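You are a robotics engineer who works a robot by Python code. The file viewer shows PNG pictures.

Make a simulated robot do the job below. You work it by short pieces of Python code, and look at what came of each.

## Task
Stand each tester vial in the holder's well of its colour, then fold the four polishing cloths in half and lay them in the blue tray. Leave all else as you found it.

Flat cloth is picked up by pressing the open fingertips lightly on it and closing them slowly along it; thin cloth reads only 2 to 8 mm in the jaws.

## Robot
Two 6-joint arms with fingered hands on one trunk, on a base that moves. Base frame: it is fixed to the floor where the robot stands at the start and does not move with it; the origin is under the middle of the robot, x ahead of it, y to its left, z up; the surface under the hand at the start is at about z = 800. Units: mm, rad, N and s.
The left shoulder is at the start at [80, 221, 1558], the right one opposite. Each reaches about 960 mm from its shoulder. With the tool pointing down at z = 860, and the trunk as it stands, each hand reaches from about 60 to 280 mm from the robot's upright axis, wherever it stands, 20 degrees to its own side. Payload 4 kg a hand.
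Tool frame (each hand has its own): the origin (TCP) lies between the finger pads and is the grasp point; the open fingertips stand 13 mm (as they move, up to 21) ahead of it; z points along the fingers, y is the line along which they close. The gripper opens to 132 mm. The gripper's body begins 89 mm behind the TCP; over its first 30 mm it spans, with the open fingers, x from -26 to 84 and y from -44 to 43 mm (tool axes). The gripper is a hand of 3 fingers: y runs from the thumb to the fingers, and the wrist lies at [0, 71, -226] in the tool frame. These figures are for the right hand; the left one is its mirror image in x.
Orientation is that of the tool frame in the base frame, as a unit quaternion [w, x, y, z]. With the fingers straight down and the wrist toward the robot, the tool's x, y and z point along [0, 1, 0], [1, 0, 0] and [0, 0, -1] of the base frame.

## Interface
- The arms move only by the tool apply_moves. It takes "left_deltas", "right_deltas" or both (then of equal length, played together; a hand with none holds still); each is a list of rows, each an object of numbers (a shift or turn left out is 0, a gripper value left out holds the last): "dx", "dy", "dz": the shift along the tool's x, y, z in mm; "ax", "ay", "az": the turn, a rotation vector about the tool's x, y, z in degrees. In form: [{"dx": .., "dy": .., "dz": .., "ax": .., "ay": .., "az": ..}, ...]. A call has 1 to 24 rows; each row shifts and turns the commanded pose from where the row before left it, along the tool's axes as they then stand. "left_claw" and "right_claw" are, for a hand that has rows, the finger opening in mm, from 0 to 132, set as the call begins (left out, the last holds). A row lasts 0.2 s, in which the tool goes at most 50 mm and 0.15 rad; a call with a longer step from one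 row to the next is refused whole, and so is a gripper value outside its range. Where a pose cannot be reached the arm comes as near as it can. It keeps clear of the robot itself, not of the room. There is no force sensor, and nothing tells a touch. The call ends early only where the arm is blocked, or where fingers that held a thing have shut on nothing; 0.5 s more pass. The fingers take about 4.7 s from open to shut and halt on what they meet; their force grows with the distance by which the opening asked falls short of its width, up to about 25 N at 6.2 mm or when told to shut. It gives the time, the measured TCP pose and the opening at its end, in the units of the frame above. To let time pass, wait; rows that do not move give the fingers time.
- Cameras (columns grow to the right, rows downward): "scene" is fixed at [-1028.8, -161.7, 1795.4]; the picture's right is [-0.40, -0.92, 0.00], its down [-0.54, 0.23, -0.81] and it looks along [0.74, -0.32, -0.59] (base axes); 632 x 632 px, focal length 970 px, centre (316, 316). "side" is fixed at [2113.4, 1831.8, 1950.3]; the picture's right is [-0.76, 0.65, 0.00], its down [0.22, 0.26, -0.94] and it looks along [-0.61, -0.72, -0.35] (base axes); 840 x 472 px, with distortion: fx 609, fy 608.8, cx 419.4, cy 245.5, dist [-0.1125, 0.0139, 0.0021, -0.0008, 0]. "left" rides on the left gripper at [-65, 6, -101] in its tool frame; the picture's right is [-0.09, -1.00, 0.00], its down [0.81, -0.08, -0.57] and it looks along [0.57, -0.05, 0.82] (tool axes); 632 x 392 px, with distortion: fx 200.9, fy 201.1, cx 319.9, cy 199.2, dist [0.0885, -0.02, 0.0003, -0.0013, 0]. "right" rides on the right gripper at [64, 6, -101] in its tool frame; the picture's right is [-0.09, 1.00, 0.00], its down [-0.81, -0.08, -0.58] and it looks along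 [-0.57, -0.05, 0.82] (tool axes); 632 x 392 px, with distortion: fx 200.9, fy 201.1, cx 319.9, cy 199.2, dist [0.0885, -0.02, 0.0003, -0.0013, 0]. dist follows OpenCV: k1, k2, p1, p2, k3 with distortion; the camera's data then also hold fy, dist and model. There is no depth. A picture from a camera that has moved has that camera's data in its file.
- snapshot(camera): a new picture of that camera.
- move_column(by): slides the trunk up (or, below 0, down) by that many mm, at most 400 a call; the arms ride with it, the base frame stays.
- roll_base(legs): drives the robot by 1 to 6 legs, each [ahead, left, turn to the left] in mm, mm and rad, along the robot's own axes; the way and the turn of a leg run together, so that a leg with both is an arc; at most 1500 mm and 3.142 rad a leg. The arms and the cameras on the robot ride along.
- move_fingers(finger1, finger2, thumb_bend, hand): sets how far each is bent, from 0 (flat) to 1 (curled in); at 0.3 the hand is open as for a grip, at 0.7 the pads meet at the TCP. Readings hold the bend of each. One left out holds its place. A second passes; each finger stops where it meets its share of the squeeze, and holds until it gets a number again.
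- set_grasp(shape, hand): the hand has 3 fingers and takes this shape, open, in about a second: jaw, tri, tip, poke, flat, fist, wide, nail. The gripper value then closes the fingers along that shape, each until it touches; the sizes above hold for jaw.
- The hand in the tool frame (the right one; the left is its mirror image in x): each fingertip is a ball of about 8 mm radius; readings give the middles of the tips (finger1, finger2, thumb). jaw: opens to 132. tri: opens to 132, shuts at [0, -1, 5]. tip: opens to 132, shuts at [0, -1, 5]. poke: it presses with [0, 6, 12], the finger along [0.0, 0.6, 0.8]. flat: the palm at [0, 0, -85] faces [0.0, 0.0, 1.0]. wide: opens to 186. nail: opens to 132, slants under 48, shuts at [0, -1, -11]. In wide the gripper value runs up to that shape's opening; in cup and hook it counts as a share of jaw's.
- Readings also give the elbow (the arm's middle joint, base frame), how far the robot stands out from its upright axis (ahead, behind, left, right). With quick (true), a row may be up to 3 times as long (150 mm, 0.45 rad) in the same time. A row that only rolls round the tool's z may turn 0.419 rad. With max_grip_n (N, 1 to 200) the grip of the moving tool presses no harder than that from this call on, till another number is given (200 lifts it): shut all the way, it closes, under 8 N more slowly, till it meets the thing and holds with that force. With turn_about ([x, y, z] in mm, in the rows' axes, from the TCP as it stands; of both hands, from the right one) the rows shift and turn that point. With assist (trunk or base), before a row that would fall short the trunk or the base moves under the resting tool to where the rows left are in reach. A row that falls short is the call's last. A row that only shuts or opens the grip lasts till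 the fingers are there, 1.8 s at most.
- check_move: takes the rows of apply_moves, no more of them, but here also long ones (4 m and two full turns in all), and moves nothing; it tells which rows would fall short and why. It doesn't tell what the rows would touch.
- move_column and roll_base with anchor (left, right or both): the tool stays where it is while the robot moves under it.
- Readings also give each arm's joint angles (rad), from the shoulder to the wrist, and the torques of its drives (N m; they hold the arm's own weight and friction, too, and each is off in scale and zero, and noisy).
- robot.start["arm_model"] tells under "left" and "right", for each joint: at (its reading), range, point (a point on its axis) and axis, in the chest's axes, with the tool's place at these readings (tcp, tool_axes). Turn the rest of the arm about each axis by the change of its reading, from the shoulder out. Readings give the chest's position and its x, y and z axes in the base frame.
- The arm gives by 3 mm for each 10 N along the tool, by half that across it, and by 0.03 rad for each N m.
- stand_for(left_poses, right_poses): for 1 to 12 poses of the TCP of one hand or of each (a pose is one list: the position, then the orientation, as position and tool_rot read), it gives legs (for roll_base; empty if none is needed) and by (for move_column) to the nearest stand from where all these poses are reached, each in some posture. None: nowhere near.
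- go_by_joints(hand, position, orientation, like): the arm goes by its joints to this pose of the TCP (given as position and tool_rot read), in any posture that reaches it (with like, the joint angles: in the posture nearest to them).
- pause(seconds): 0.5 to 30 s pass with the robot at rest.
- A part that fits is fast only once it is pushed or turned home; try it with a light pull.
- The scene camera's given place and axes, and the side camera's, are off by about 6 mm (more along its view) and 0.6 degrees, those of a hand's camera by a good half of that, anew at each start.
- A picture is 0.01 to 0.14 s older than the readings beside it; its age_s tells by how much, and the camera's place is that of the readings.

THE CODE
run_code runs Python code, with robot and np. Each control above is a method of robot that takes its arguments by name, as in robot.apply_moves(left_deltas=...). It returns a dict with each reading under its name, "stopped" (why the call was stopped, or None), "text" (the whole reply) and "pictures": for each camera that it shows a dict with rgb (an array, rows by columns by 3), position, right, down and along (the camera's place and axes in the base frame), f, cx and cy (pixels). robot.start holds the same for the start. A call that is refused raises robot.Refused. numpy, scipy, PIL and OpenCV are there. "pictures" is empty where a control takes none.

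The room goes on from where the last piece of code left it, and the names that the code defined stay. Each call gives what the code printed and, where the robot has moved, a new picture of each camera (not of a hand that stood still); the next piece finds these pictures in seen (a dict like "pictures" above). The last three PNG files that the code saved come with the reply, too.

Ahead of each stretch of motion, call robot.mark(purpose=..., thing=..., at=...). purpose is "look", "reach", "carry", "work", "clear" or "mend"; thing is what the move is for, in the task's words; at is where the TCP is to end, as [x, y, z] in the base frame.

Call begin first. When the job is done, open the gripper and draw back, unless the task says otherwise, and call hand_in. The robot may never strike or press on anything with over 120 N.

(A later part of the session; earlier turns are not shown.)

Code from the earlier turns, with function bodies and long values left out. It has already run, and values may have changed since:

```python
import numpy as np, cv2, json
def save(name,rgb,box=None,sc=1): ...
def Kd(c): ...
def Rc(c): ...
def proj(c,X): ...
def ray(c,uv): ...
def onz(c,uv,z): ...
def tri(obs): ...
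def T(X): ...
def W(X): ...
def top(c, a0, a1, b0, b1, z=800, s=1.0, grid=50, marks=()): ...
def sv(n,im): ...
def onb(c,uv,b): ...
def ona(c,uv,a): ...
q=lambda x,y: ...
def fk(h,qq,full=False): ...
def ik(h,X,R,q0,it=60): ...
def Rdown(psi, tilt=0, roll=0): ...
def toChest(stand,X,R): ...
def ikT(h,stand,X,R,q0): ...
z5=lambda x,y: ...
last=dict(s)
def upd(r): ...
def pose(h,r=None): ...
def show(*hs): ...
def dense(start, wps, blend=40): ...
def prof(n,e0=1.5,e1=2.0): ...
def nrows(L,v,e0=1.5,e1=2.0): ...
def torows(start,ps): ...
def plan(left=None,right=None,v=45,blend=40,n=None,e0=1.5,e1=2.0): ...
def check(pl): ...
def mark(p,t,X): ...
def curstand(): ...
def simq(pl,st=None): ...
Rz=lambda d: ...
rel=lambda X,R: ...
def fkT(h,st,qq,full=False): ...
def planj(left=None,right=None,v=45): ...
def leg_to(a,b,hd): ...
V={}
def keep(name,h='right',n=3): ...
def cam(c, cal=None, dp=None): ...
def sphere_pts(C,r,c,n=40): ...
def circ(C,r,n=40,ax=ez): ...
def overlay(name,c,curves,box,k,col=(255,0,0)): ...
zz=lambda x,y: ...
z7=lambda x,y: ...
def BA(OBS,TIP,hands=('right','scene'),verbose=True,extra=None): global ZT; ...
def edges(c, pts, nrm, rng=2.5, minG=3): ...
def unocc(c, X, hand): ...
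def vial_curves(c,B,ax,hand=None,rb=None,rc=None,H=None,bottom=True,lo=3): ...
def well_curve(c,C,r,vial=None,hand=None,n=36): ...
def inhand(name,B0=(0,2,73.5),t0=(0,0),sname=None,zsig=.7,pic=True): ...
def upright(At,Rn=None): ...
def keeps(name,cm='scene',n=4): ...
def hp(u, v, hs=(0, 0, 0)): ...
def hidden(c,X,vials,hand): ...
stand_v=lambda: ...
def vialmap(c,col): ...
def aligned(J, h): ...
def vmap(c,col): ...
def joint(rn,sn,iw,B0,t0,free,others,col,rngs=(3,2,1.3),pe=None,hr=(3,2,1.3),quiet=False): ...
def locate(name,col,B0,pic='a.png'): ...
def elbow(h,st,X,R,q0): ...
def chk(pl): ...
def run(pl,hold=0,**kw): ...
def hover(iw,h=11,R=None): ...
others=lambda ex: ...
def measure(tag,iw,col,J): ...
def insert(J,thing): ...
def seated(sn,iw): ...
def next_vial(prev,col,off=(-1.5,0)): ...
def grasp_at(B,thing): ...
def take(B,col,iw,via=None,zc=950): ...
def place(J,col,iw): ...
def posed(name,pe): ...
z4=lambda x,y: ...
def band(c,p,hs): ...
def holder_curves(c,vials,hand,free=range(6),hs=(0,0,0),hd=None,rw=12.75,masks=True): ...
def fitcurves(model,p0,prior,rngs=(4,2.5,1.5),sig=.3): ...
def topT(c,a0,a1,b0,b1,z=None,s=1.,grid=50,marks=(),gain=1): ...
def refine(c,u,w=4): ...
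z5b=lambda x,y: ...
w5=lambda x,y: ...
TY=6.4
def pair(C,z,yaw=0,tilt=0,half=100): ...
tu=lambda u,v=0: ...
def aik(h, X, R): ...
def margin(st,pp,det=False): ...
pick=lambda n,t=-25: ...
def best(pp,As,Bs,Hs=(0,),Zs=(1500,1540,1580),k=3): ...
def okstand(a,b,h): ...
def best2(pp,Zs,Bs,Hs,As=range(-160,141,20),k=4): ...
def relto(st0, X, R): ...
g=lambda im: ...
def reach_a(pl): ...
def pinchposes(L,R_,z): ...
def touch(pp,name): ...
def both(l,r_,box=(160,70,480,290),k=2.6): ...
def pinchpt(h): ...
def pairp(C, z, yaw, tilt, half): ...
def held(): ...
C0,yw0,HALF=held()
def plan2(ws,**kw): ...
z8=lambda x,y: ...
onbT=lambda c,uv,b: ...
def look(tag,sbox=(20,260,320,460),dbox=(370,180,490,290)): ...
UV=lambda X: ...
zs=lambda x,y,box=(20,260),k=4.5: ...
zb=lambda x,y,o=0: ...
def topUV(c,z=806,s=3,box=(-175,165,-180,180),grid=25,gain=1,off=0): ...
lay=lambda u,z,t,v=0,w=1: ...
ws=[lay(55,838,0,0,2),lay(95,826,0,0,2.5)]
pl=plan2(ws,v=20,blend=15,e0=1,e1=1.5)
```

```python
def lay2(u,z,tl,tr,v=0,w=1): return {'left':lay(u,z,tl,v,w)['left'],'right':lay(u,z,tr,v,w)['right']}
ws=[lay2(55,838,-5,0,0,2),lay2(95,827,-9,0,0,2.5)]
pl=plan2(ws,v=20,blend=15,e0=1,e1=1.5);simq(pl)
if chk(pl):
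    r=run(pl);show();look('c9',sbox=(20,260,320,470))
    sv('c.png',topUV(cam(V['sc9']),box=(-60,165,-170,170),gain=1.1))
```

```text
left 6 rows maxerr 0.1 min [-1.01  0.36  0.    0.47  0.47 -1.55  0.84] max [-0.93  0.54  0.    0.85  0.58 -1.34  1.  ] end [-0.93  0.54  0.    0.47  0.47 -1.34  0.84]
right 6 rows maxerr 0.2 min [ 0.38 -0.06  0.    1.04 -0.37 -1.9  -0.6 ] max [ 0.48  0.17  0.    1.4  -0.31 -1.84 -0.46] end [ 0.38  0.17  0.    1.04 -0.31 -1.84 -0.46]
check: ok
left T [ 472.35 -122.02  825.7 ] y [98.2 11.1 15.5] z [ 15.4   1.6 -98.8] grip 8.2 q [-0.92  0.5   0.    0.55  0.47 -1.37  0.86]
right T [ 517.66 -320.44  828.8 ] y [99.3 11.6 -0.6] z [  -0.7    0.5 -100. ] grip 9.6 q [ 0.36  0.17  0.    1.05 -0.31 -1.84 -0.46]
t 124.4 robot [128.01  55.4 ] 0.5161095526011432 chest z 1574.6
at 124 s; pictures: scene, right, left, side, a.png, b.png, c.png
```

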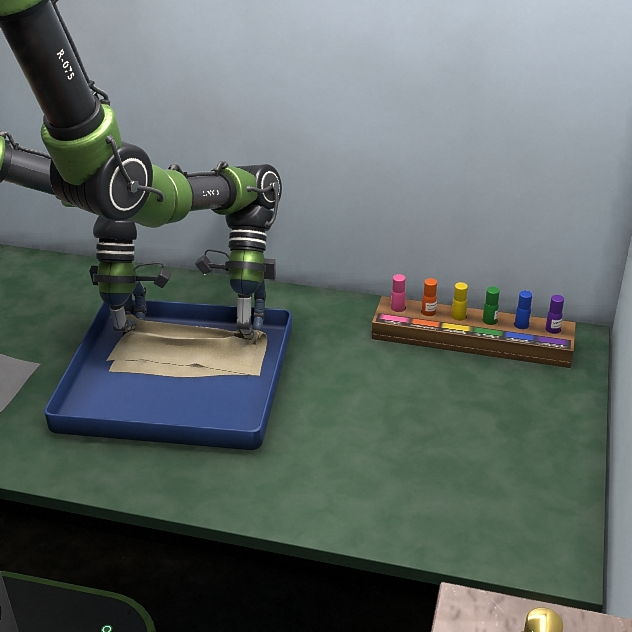

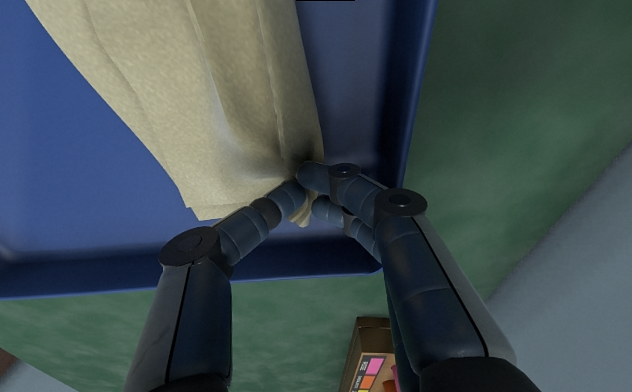

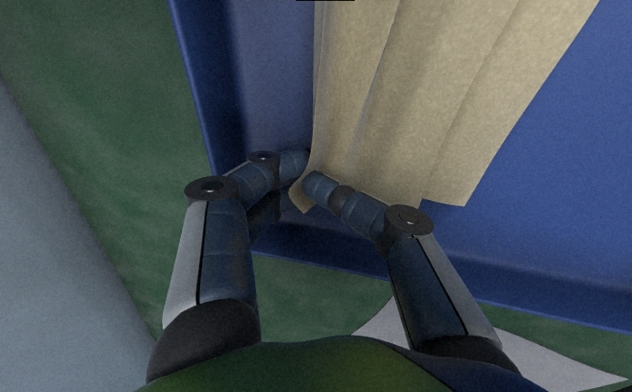

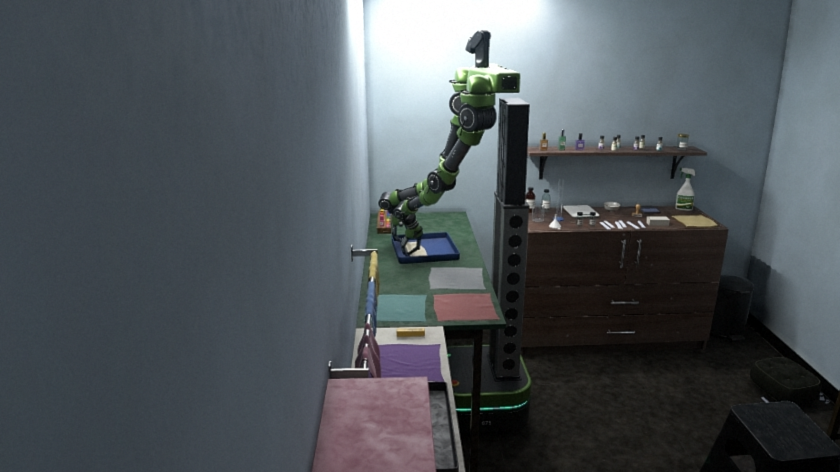

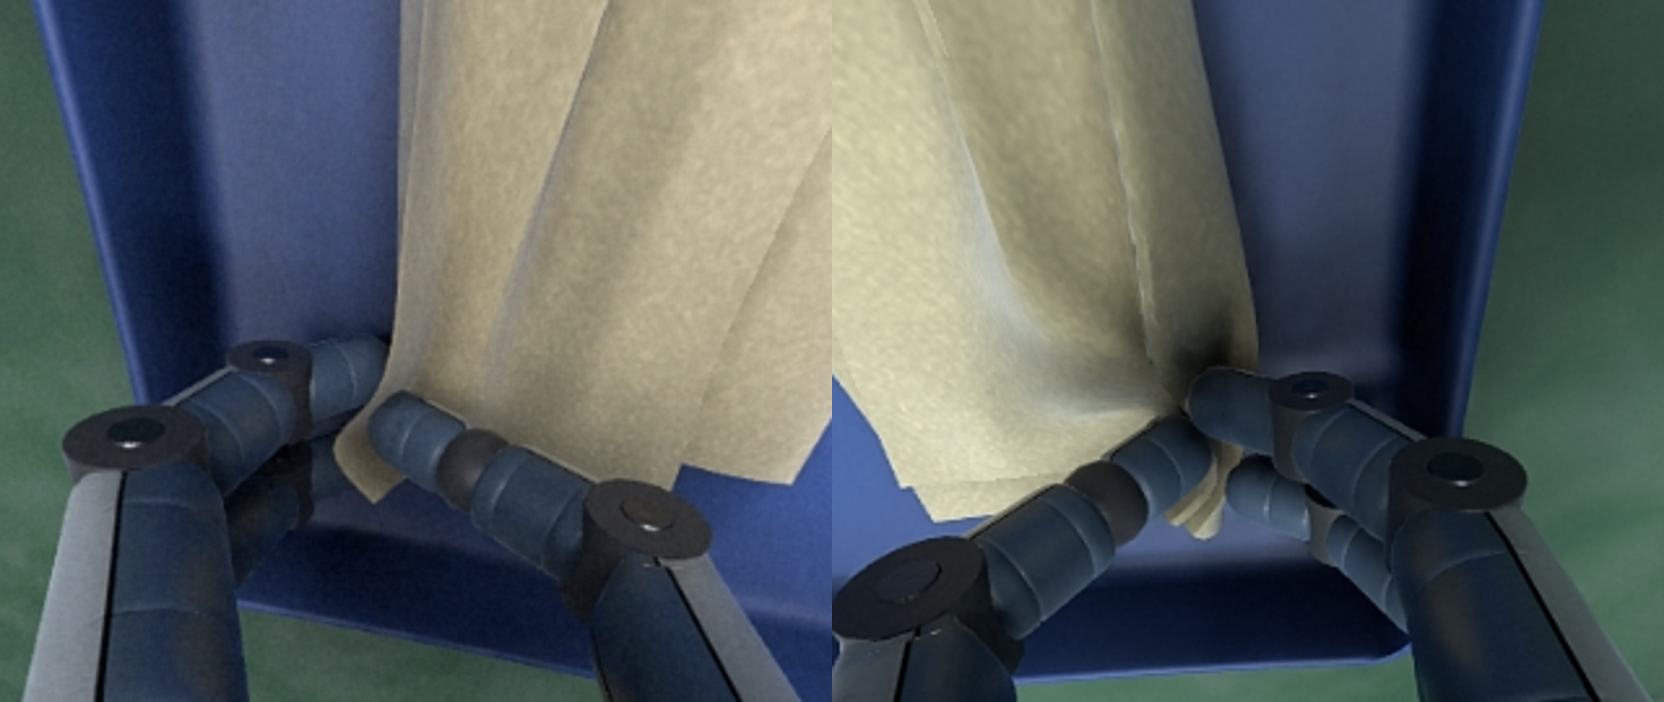

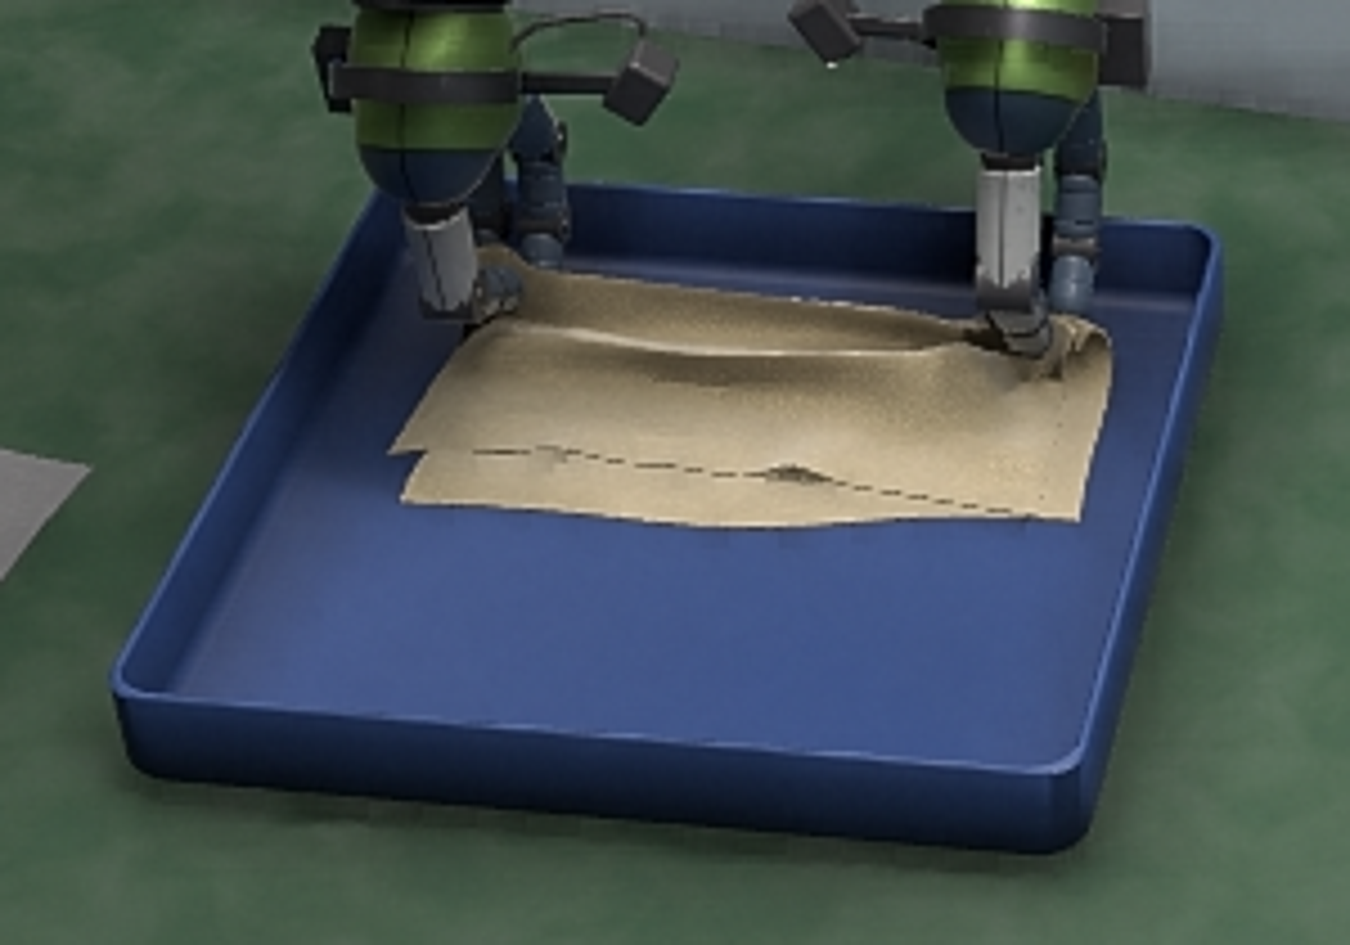

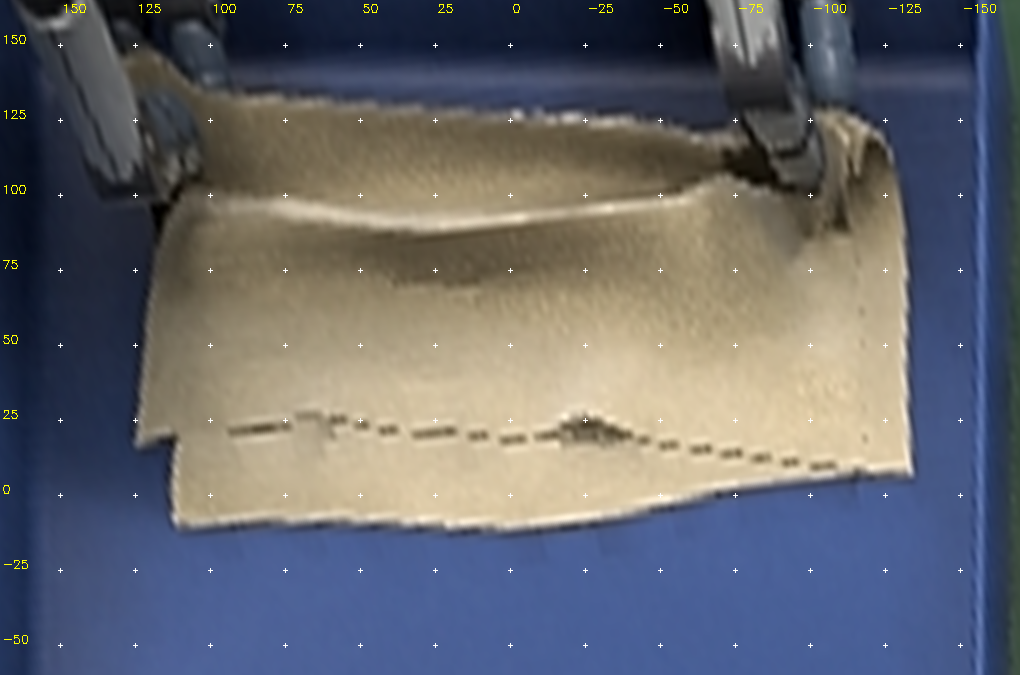

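```python
eu=Rz(TY)[:,0];ev=Rz(TY)[:,1]
Xl,Rl=pose('left');Xr,Rr=pose('right')
pl=plan(left=[(Xl+[0,0,-4],Rl)],right=[(Xr-6*eu,Rr)],n=3)
mark('clear','beige polishing cloth',Xr-6*eu)
r=run(pl,hold=4,left_claw=42,right_claw=32);show();print(last['left_fingertips'],last['right_fingertips']);look('c10',sbox=(20,260,320,470))
sv('c.png',topUV(cam(V['sc10']),box=(-60,165,-170,170),gain=1.1))
```

```text
left T [ 472.69 -121.64  824.4 ] y [98.2 11.1 15. ] z [ 14.9   1.4 -98.9] grip 43.2 q [-0.92  0.52  0.    0.5   0.47 -1.35  0.84]
right T [ 510.97 -321.89  829.  ] y [99.3 11.6 -0.2] z [  -0.3    0.3 -100. ] grip 32.0 q [ 0.38  0.15  0.    1.07 -0.32 -1.84 -0.47]
t 126.4 robot [128.01  55.4 ] 0.5161095526011432 chest z 1574.7
[[-11.9, 28.6, 5.0], [12.1, 27.6, 5.4], [0.1, -30.6, 4.0]] [[12.5, 24.0, 5.6], [-12.3, 24.0, 4.8], [0.6, -24.7, 4.3]]
at 126 s; pictures: scene, right, left, side, a.png, b.png, c.png
```

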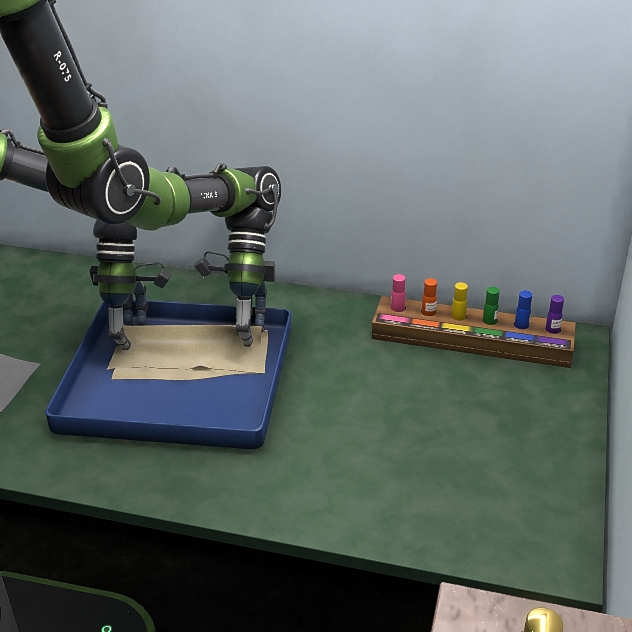

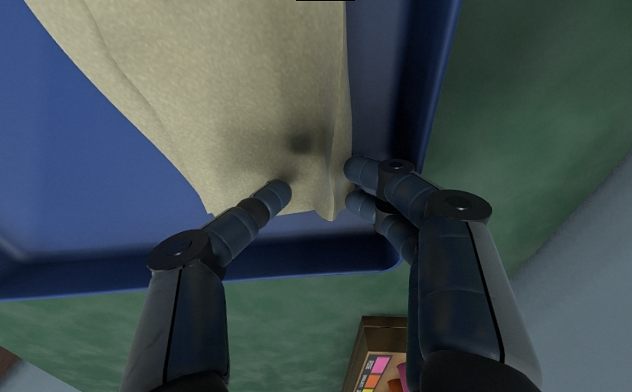

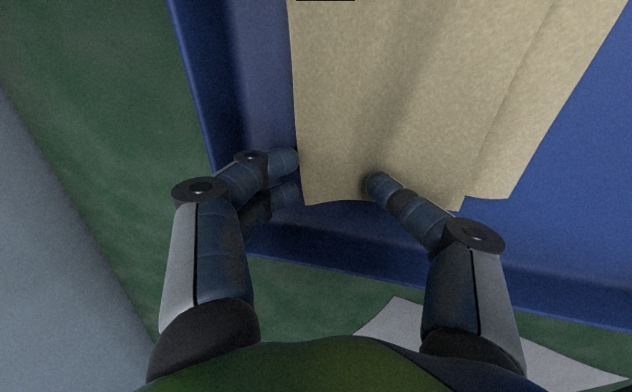

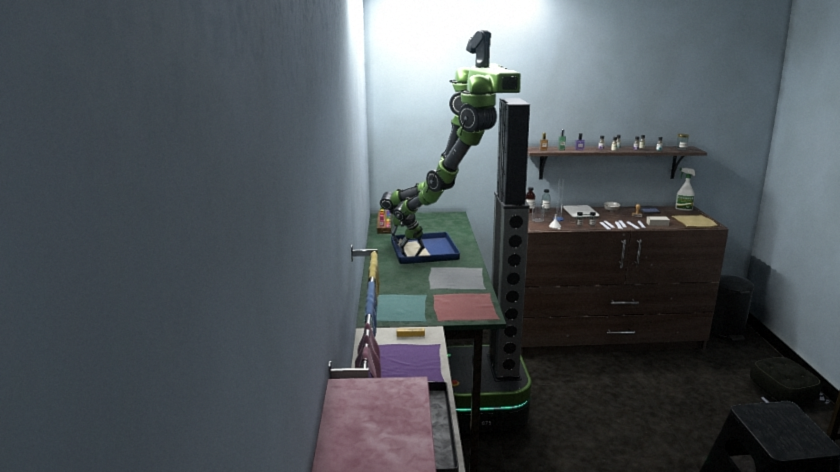

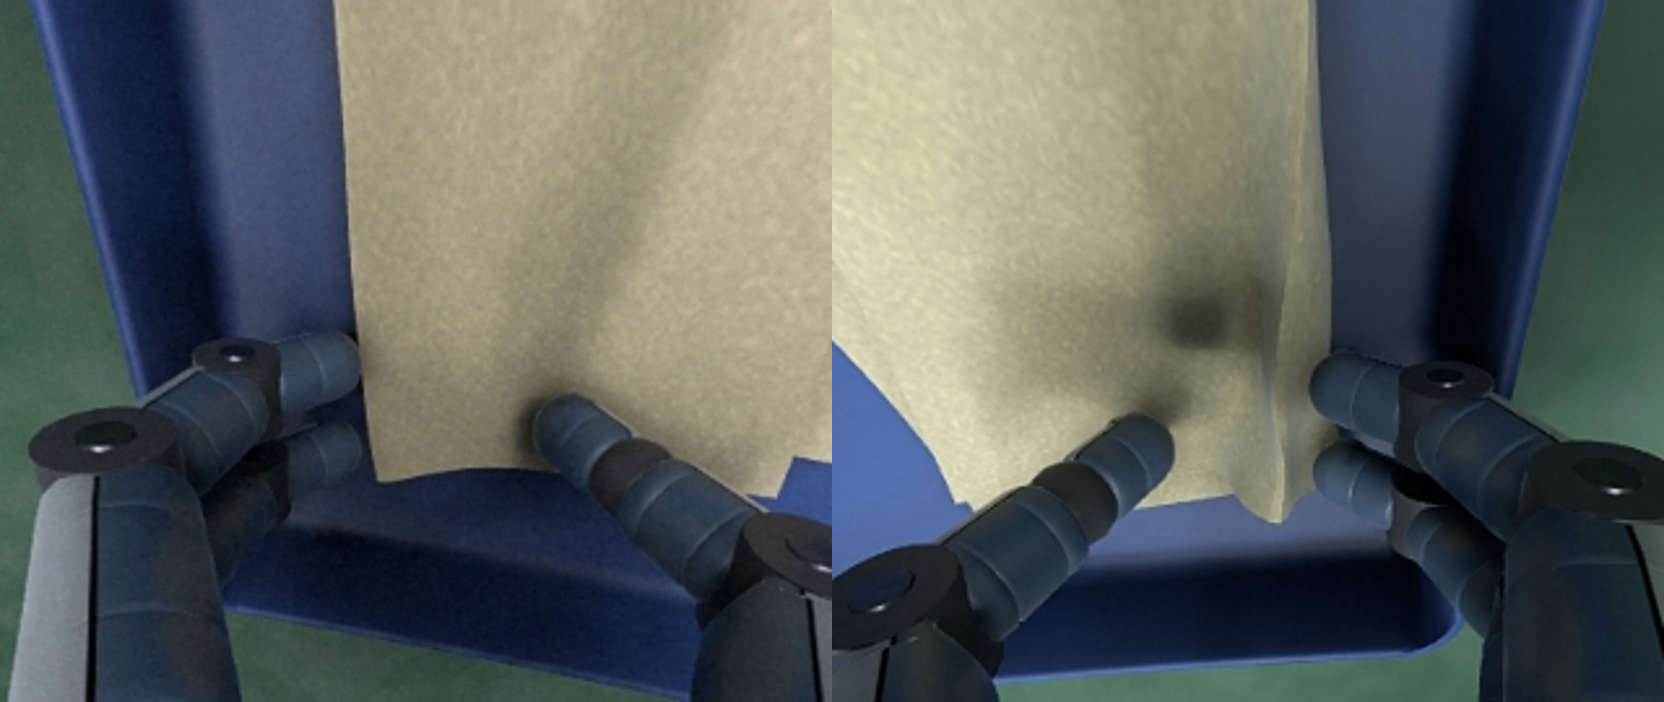

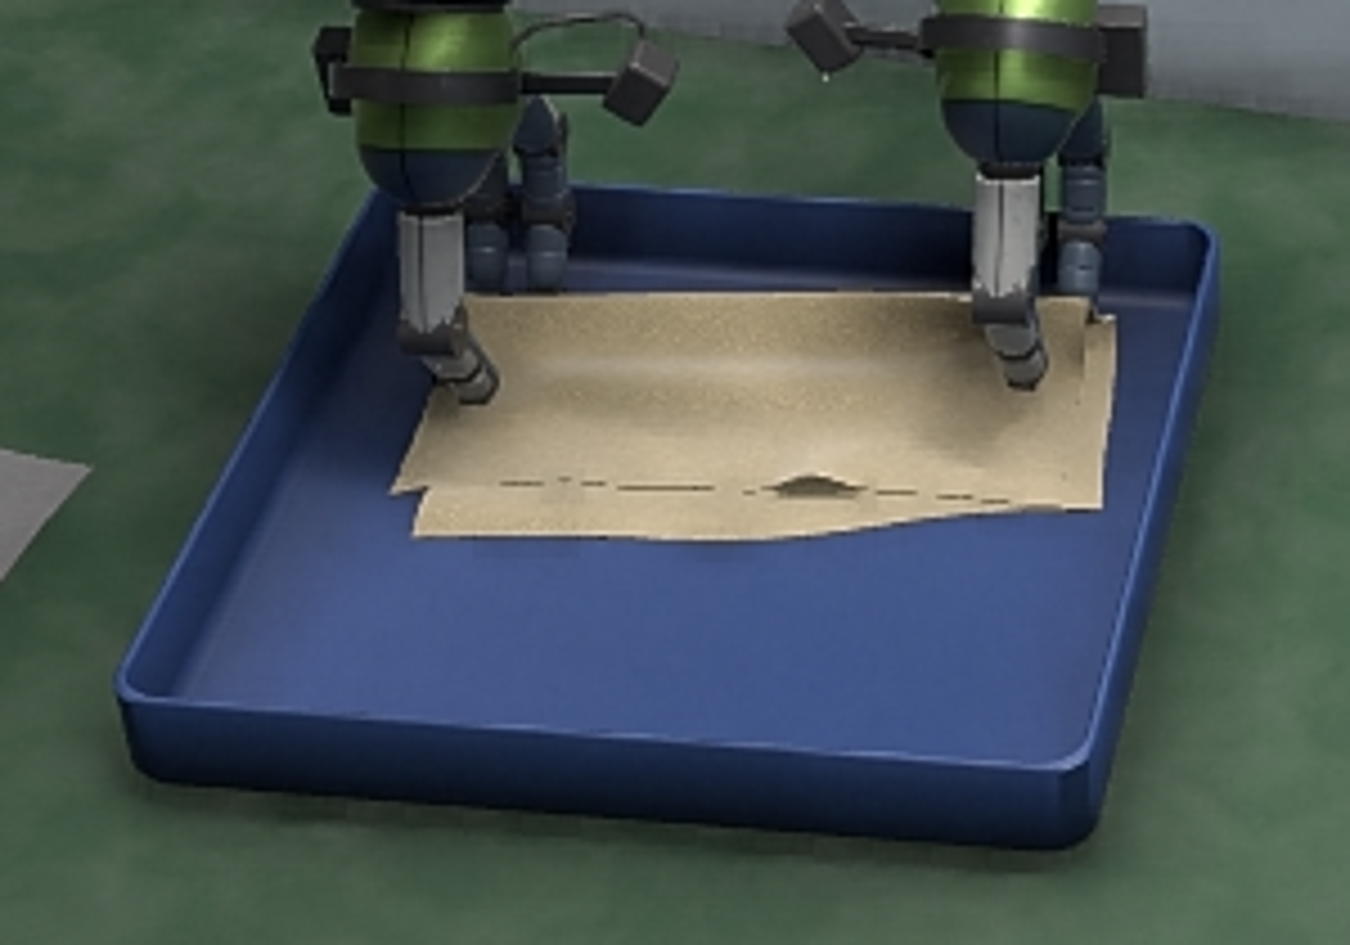

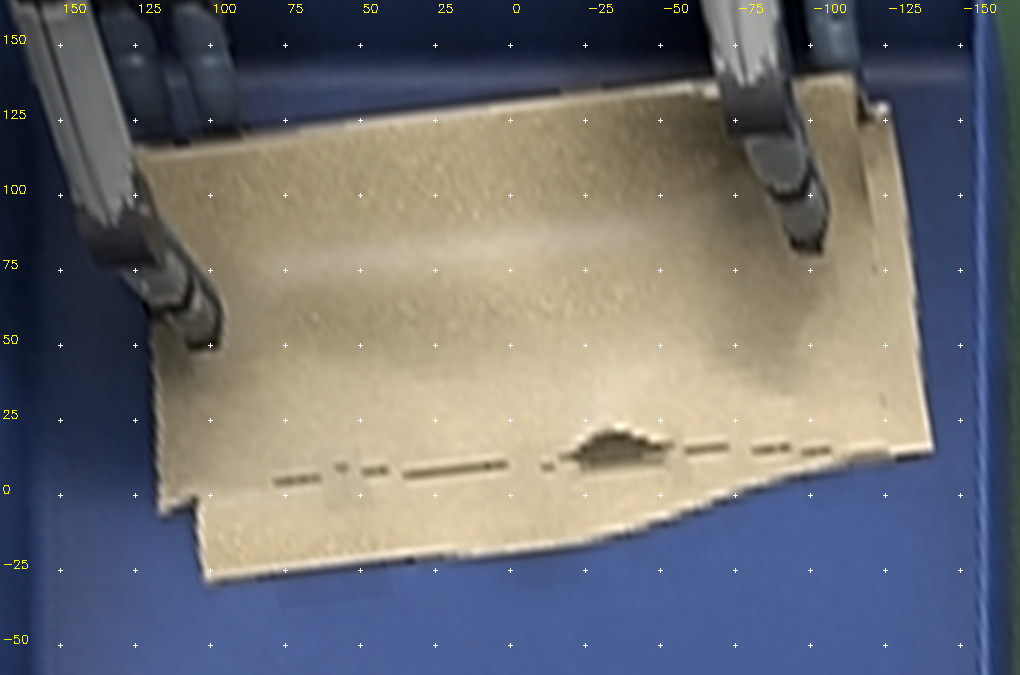

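```python
def tipat(h,i,P,R): return (np.array(P,float)-R@np.array(last[h+'_fingertips'][i]),R)
def tippos(h,i): X,R=pose(h);return X+R@np.array(last[h+'_fingertips'][i])
print(UV(tippos('left',2)))
cl=cam(V['c10l']);print('corner by left cam',UV(onz(cl,[zb(776,499),zb(793,457),zb(478,468),zb(379,482)],806.5)))
Xl,Rl=pose('left');Xr,Rr=pose('right');Rt_=Rdown(TY,-16)
t0_=tippos('left',2)
pl=plan(left=[tipat('left',2,t0_+[0,0,16],Rl),tipat('left',2,[*tu(6,114),828],Rt_),tipat('left',2,[*tu(6,114),819],Rt_)],right=[(Xr+[0,0,35],Rr),(Xr+[0,0,50]-50*eu,Rdown(TY,-10))],v=22,blend=6);simq(pl)
if chk(pl):
    mark('work','beige polishing cloth',pl['left'][-1][0]);r=run(pl);show();print(UV(tippos('left',2)));look('c11',sbox=(20,260,320,470))
    sv('c.png',np.hstack([topUV(cam(V['sc11']),box=(-60,165,-170,170),gain=1.1),topUV(cam(V['c11l']),box=(-60,165,0,170),gain=1.3)]))
```

```text
[[ 50.8 101.1 815.9]]
corner by left cam [[ -8.9 116.5 806.5]
 [ -6.9 103.7 806.5]
 [ 67.9 122.5 806.5]
 [ 96.3 133.6 806.5]]
left 6 rows maxerr 0.2 min [-1.05  0.28  0.    0.53  0.39 -1.44  0.85] max [-0.92  0.52  0.    0.94  0.47 -1.38  1.05] end [-1.05  0.29  0.    0.91  0.39 -1.39  1.05]
right 6 rows maxerr 0.2 min [ 0.39 -0.13  0.    1.1  -0.33 -1.94 -0.64] max [ 0.52  0.14  0.    1.56 -0.31 -1.86 -0.49] end [ 0.52 -0.13  0.    1.56 -0.31 -1.86 -0.64]
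check: ok
left T [ 424.65 -112.22  828.  ] y [95.3 11.1 28.1] z [ 27.9   3.  -96. ] grip 41.6 q [-1.05  0.27  0.    0.93  0.39 -1.39  1.05]
right T [ 462.32 -326.02  879.  ] y [97.9 10.7 17.6] z [ 17.5   1.8 -98.4] grip 32.3 q [ 0.5  -0.13  0.    1.57 -0.3  -1.86 -0.63]
t 129.0 robot [128.01  55.4 ] 0.5161095526011432 chest z 1574.6
[[  5.8 115.3 816. ]]
at 129 s; pictures: scene, right, left, side, a.png, b.png, c.png
```

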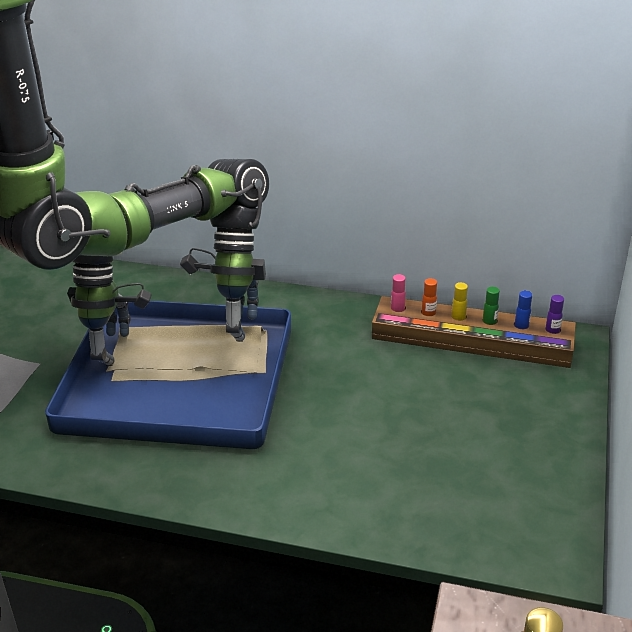

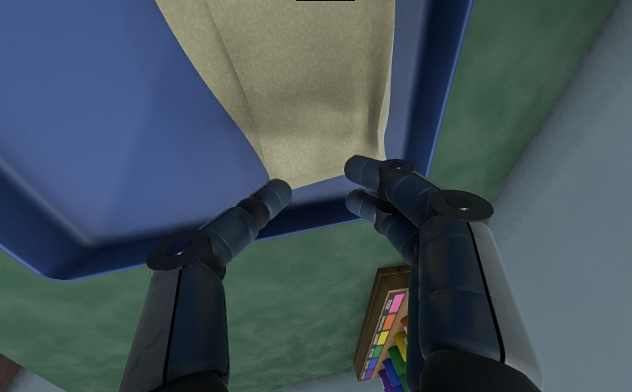

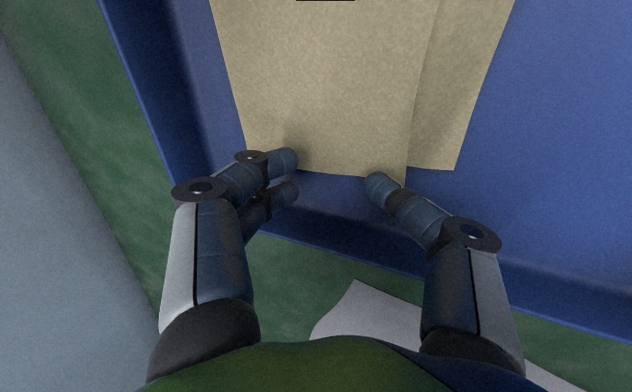

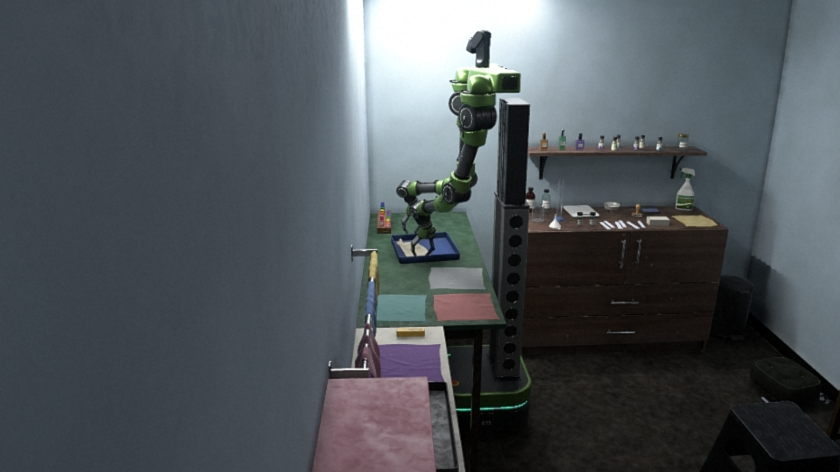

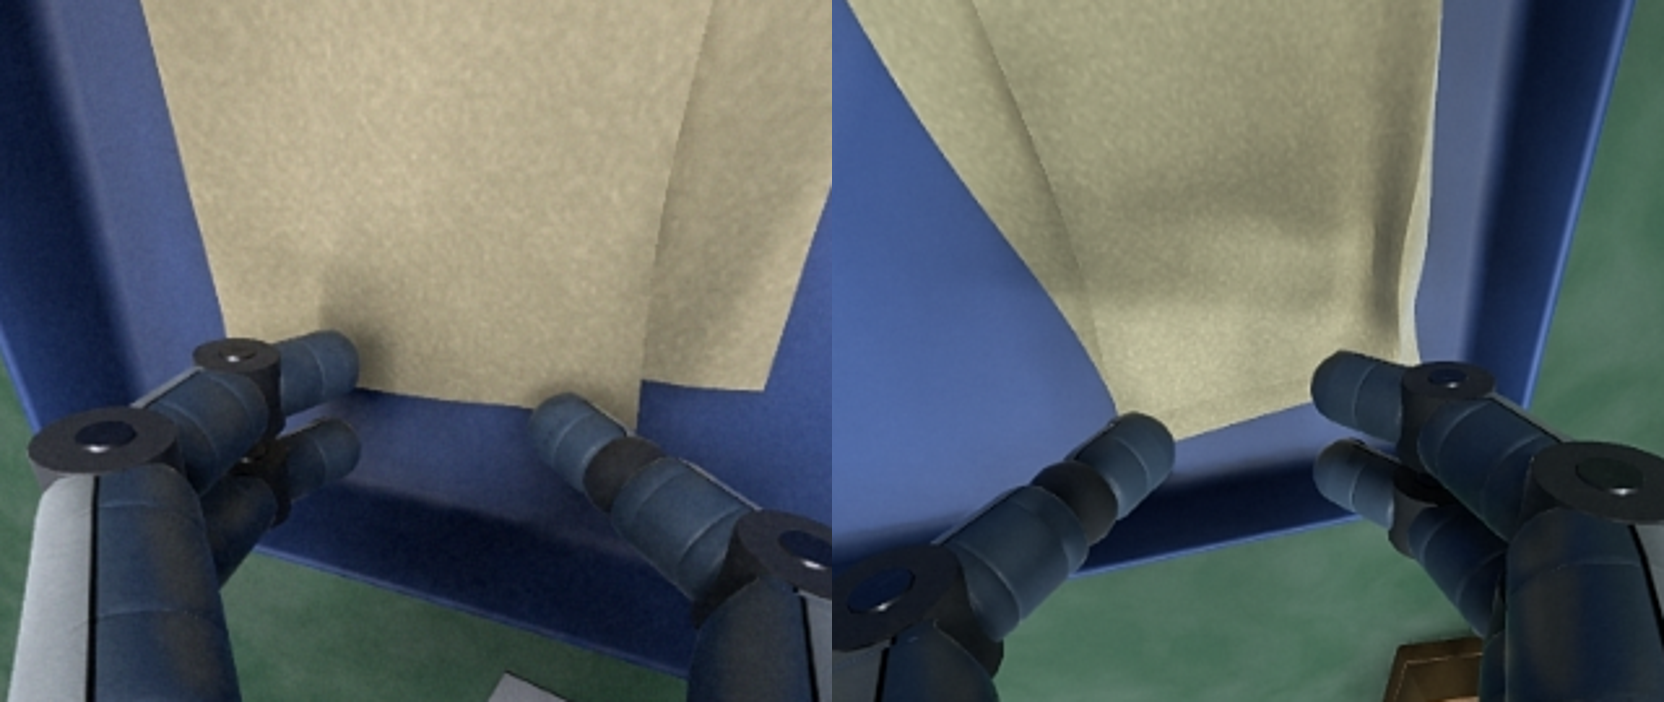

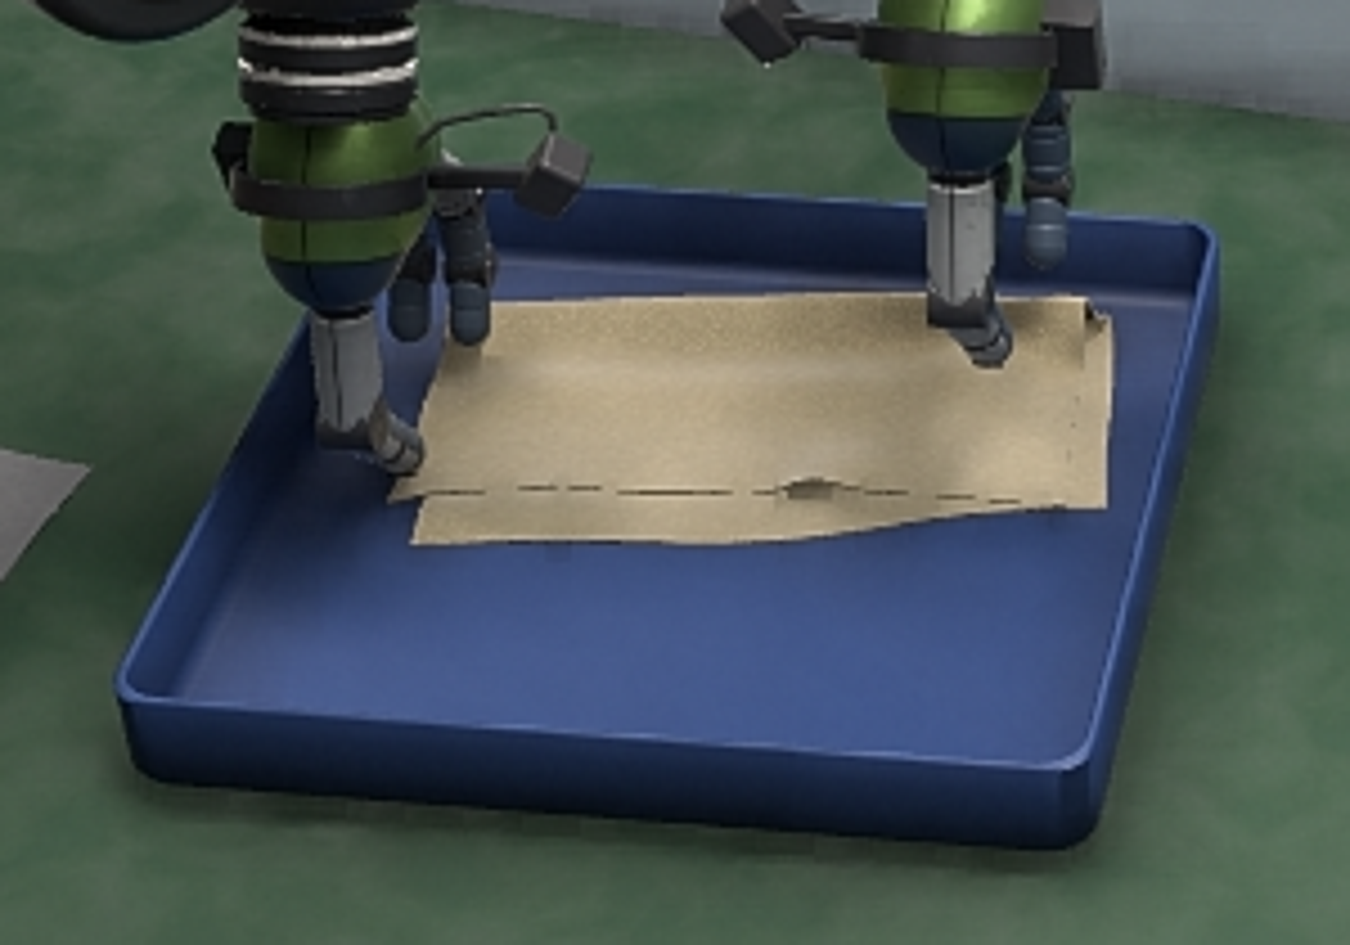

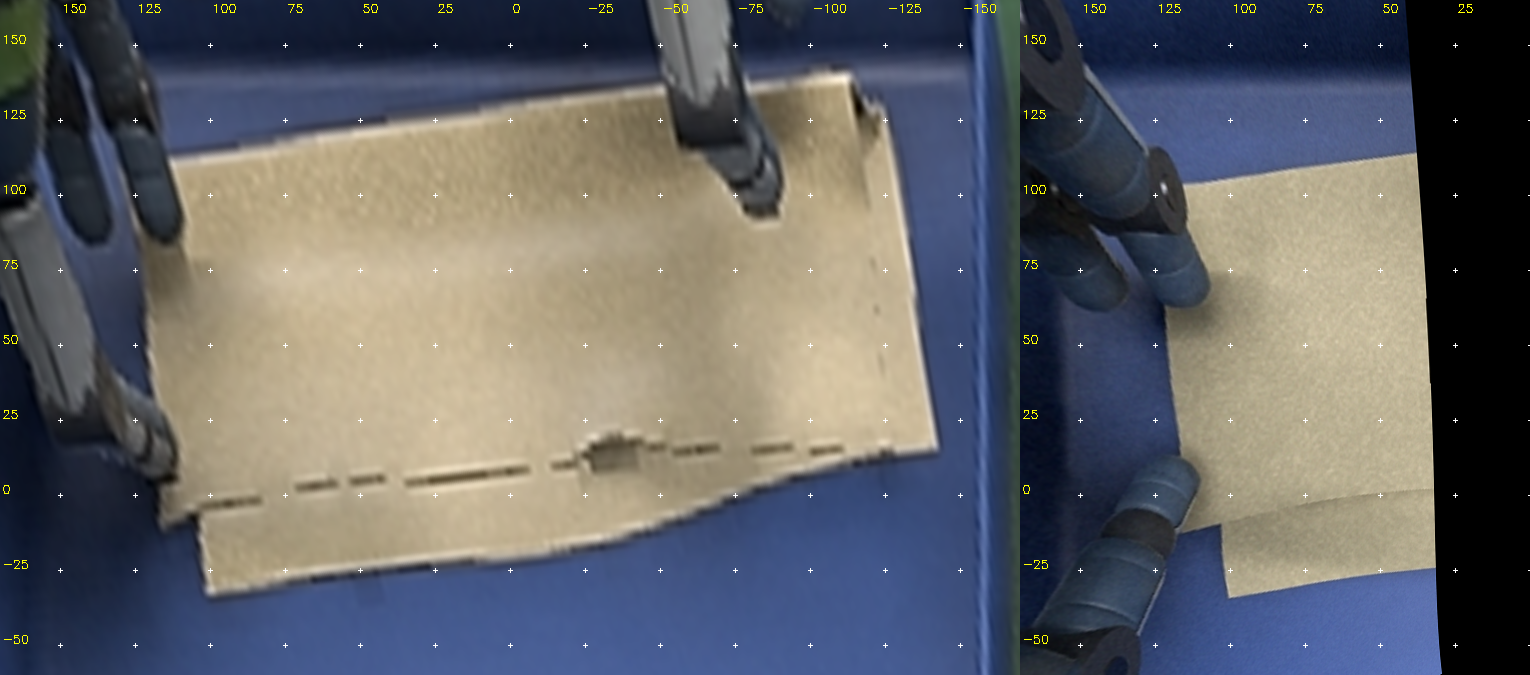

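```python
Rl=pose('left')[1]
ps=[tipat('left',2,[*tu(u,v),z],Rl) for u,v,z in[(5.5,112.5,815),(5,112.5,812.8),(0,111,812.8),(-7,108.8,812.8),(-13,106.8,812.8),(-17,105.5,812.8)]]
mark('work','beige polishing cloth',ps[-1][0]);r=run({'left':ps});show('left');print(UV(tippos('left',2)));look('c12',sbox=(20,260,320,470))
sv('c.png',np.hstack([topUV(cam(V['sc12']),box=(-60,165,-170,170),gain=1.1),topUV(cam(V['c12l']),box=(-60,165,0,170),gain=1.3)]))
```

```text
left T [ 404.35 -125.67  826.6 ] y [95.5 10.9 27.7] z [ 27.6   2.6 -96.1] grip 42.2 q [-1.1   0.28  0.    0.91  0.4  -1.36  1.09]
t 130.7 robot [128.01  55.4 ] 0.5734053321142255 chest z 1574.7
[[-13.9 104.  814.7]]
at 131 s; pictures: scene, left, side, a.png, b.png, c.png
```

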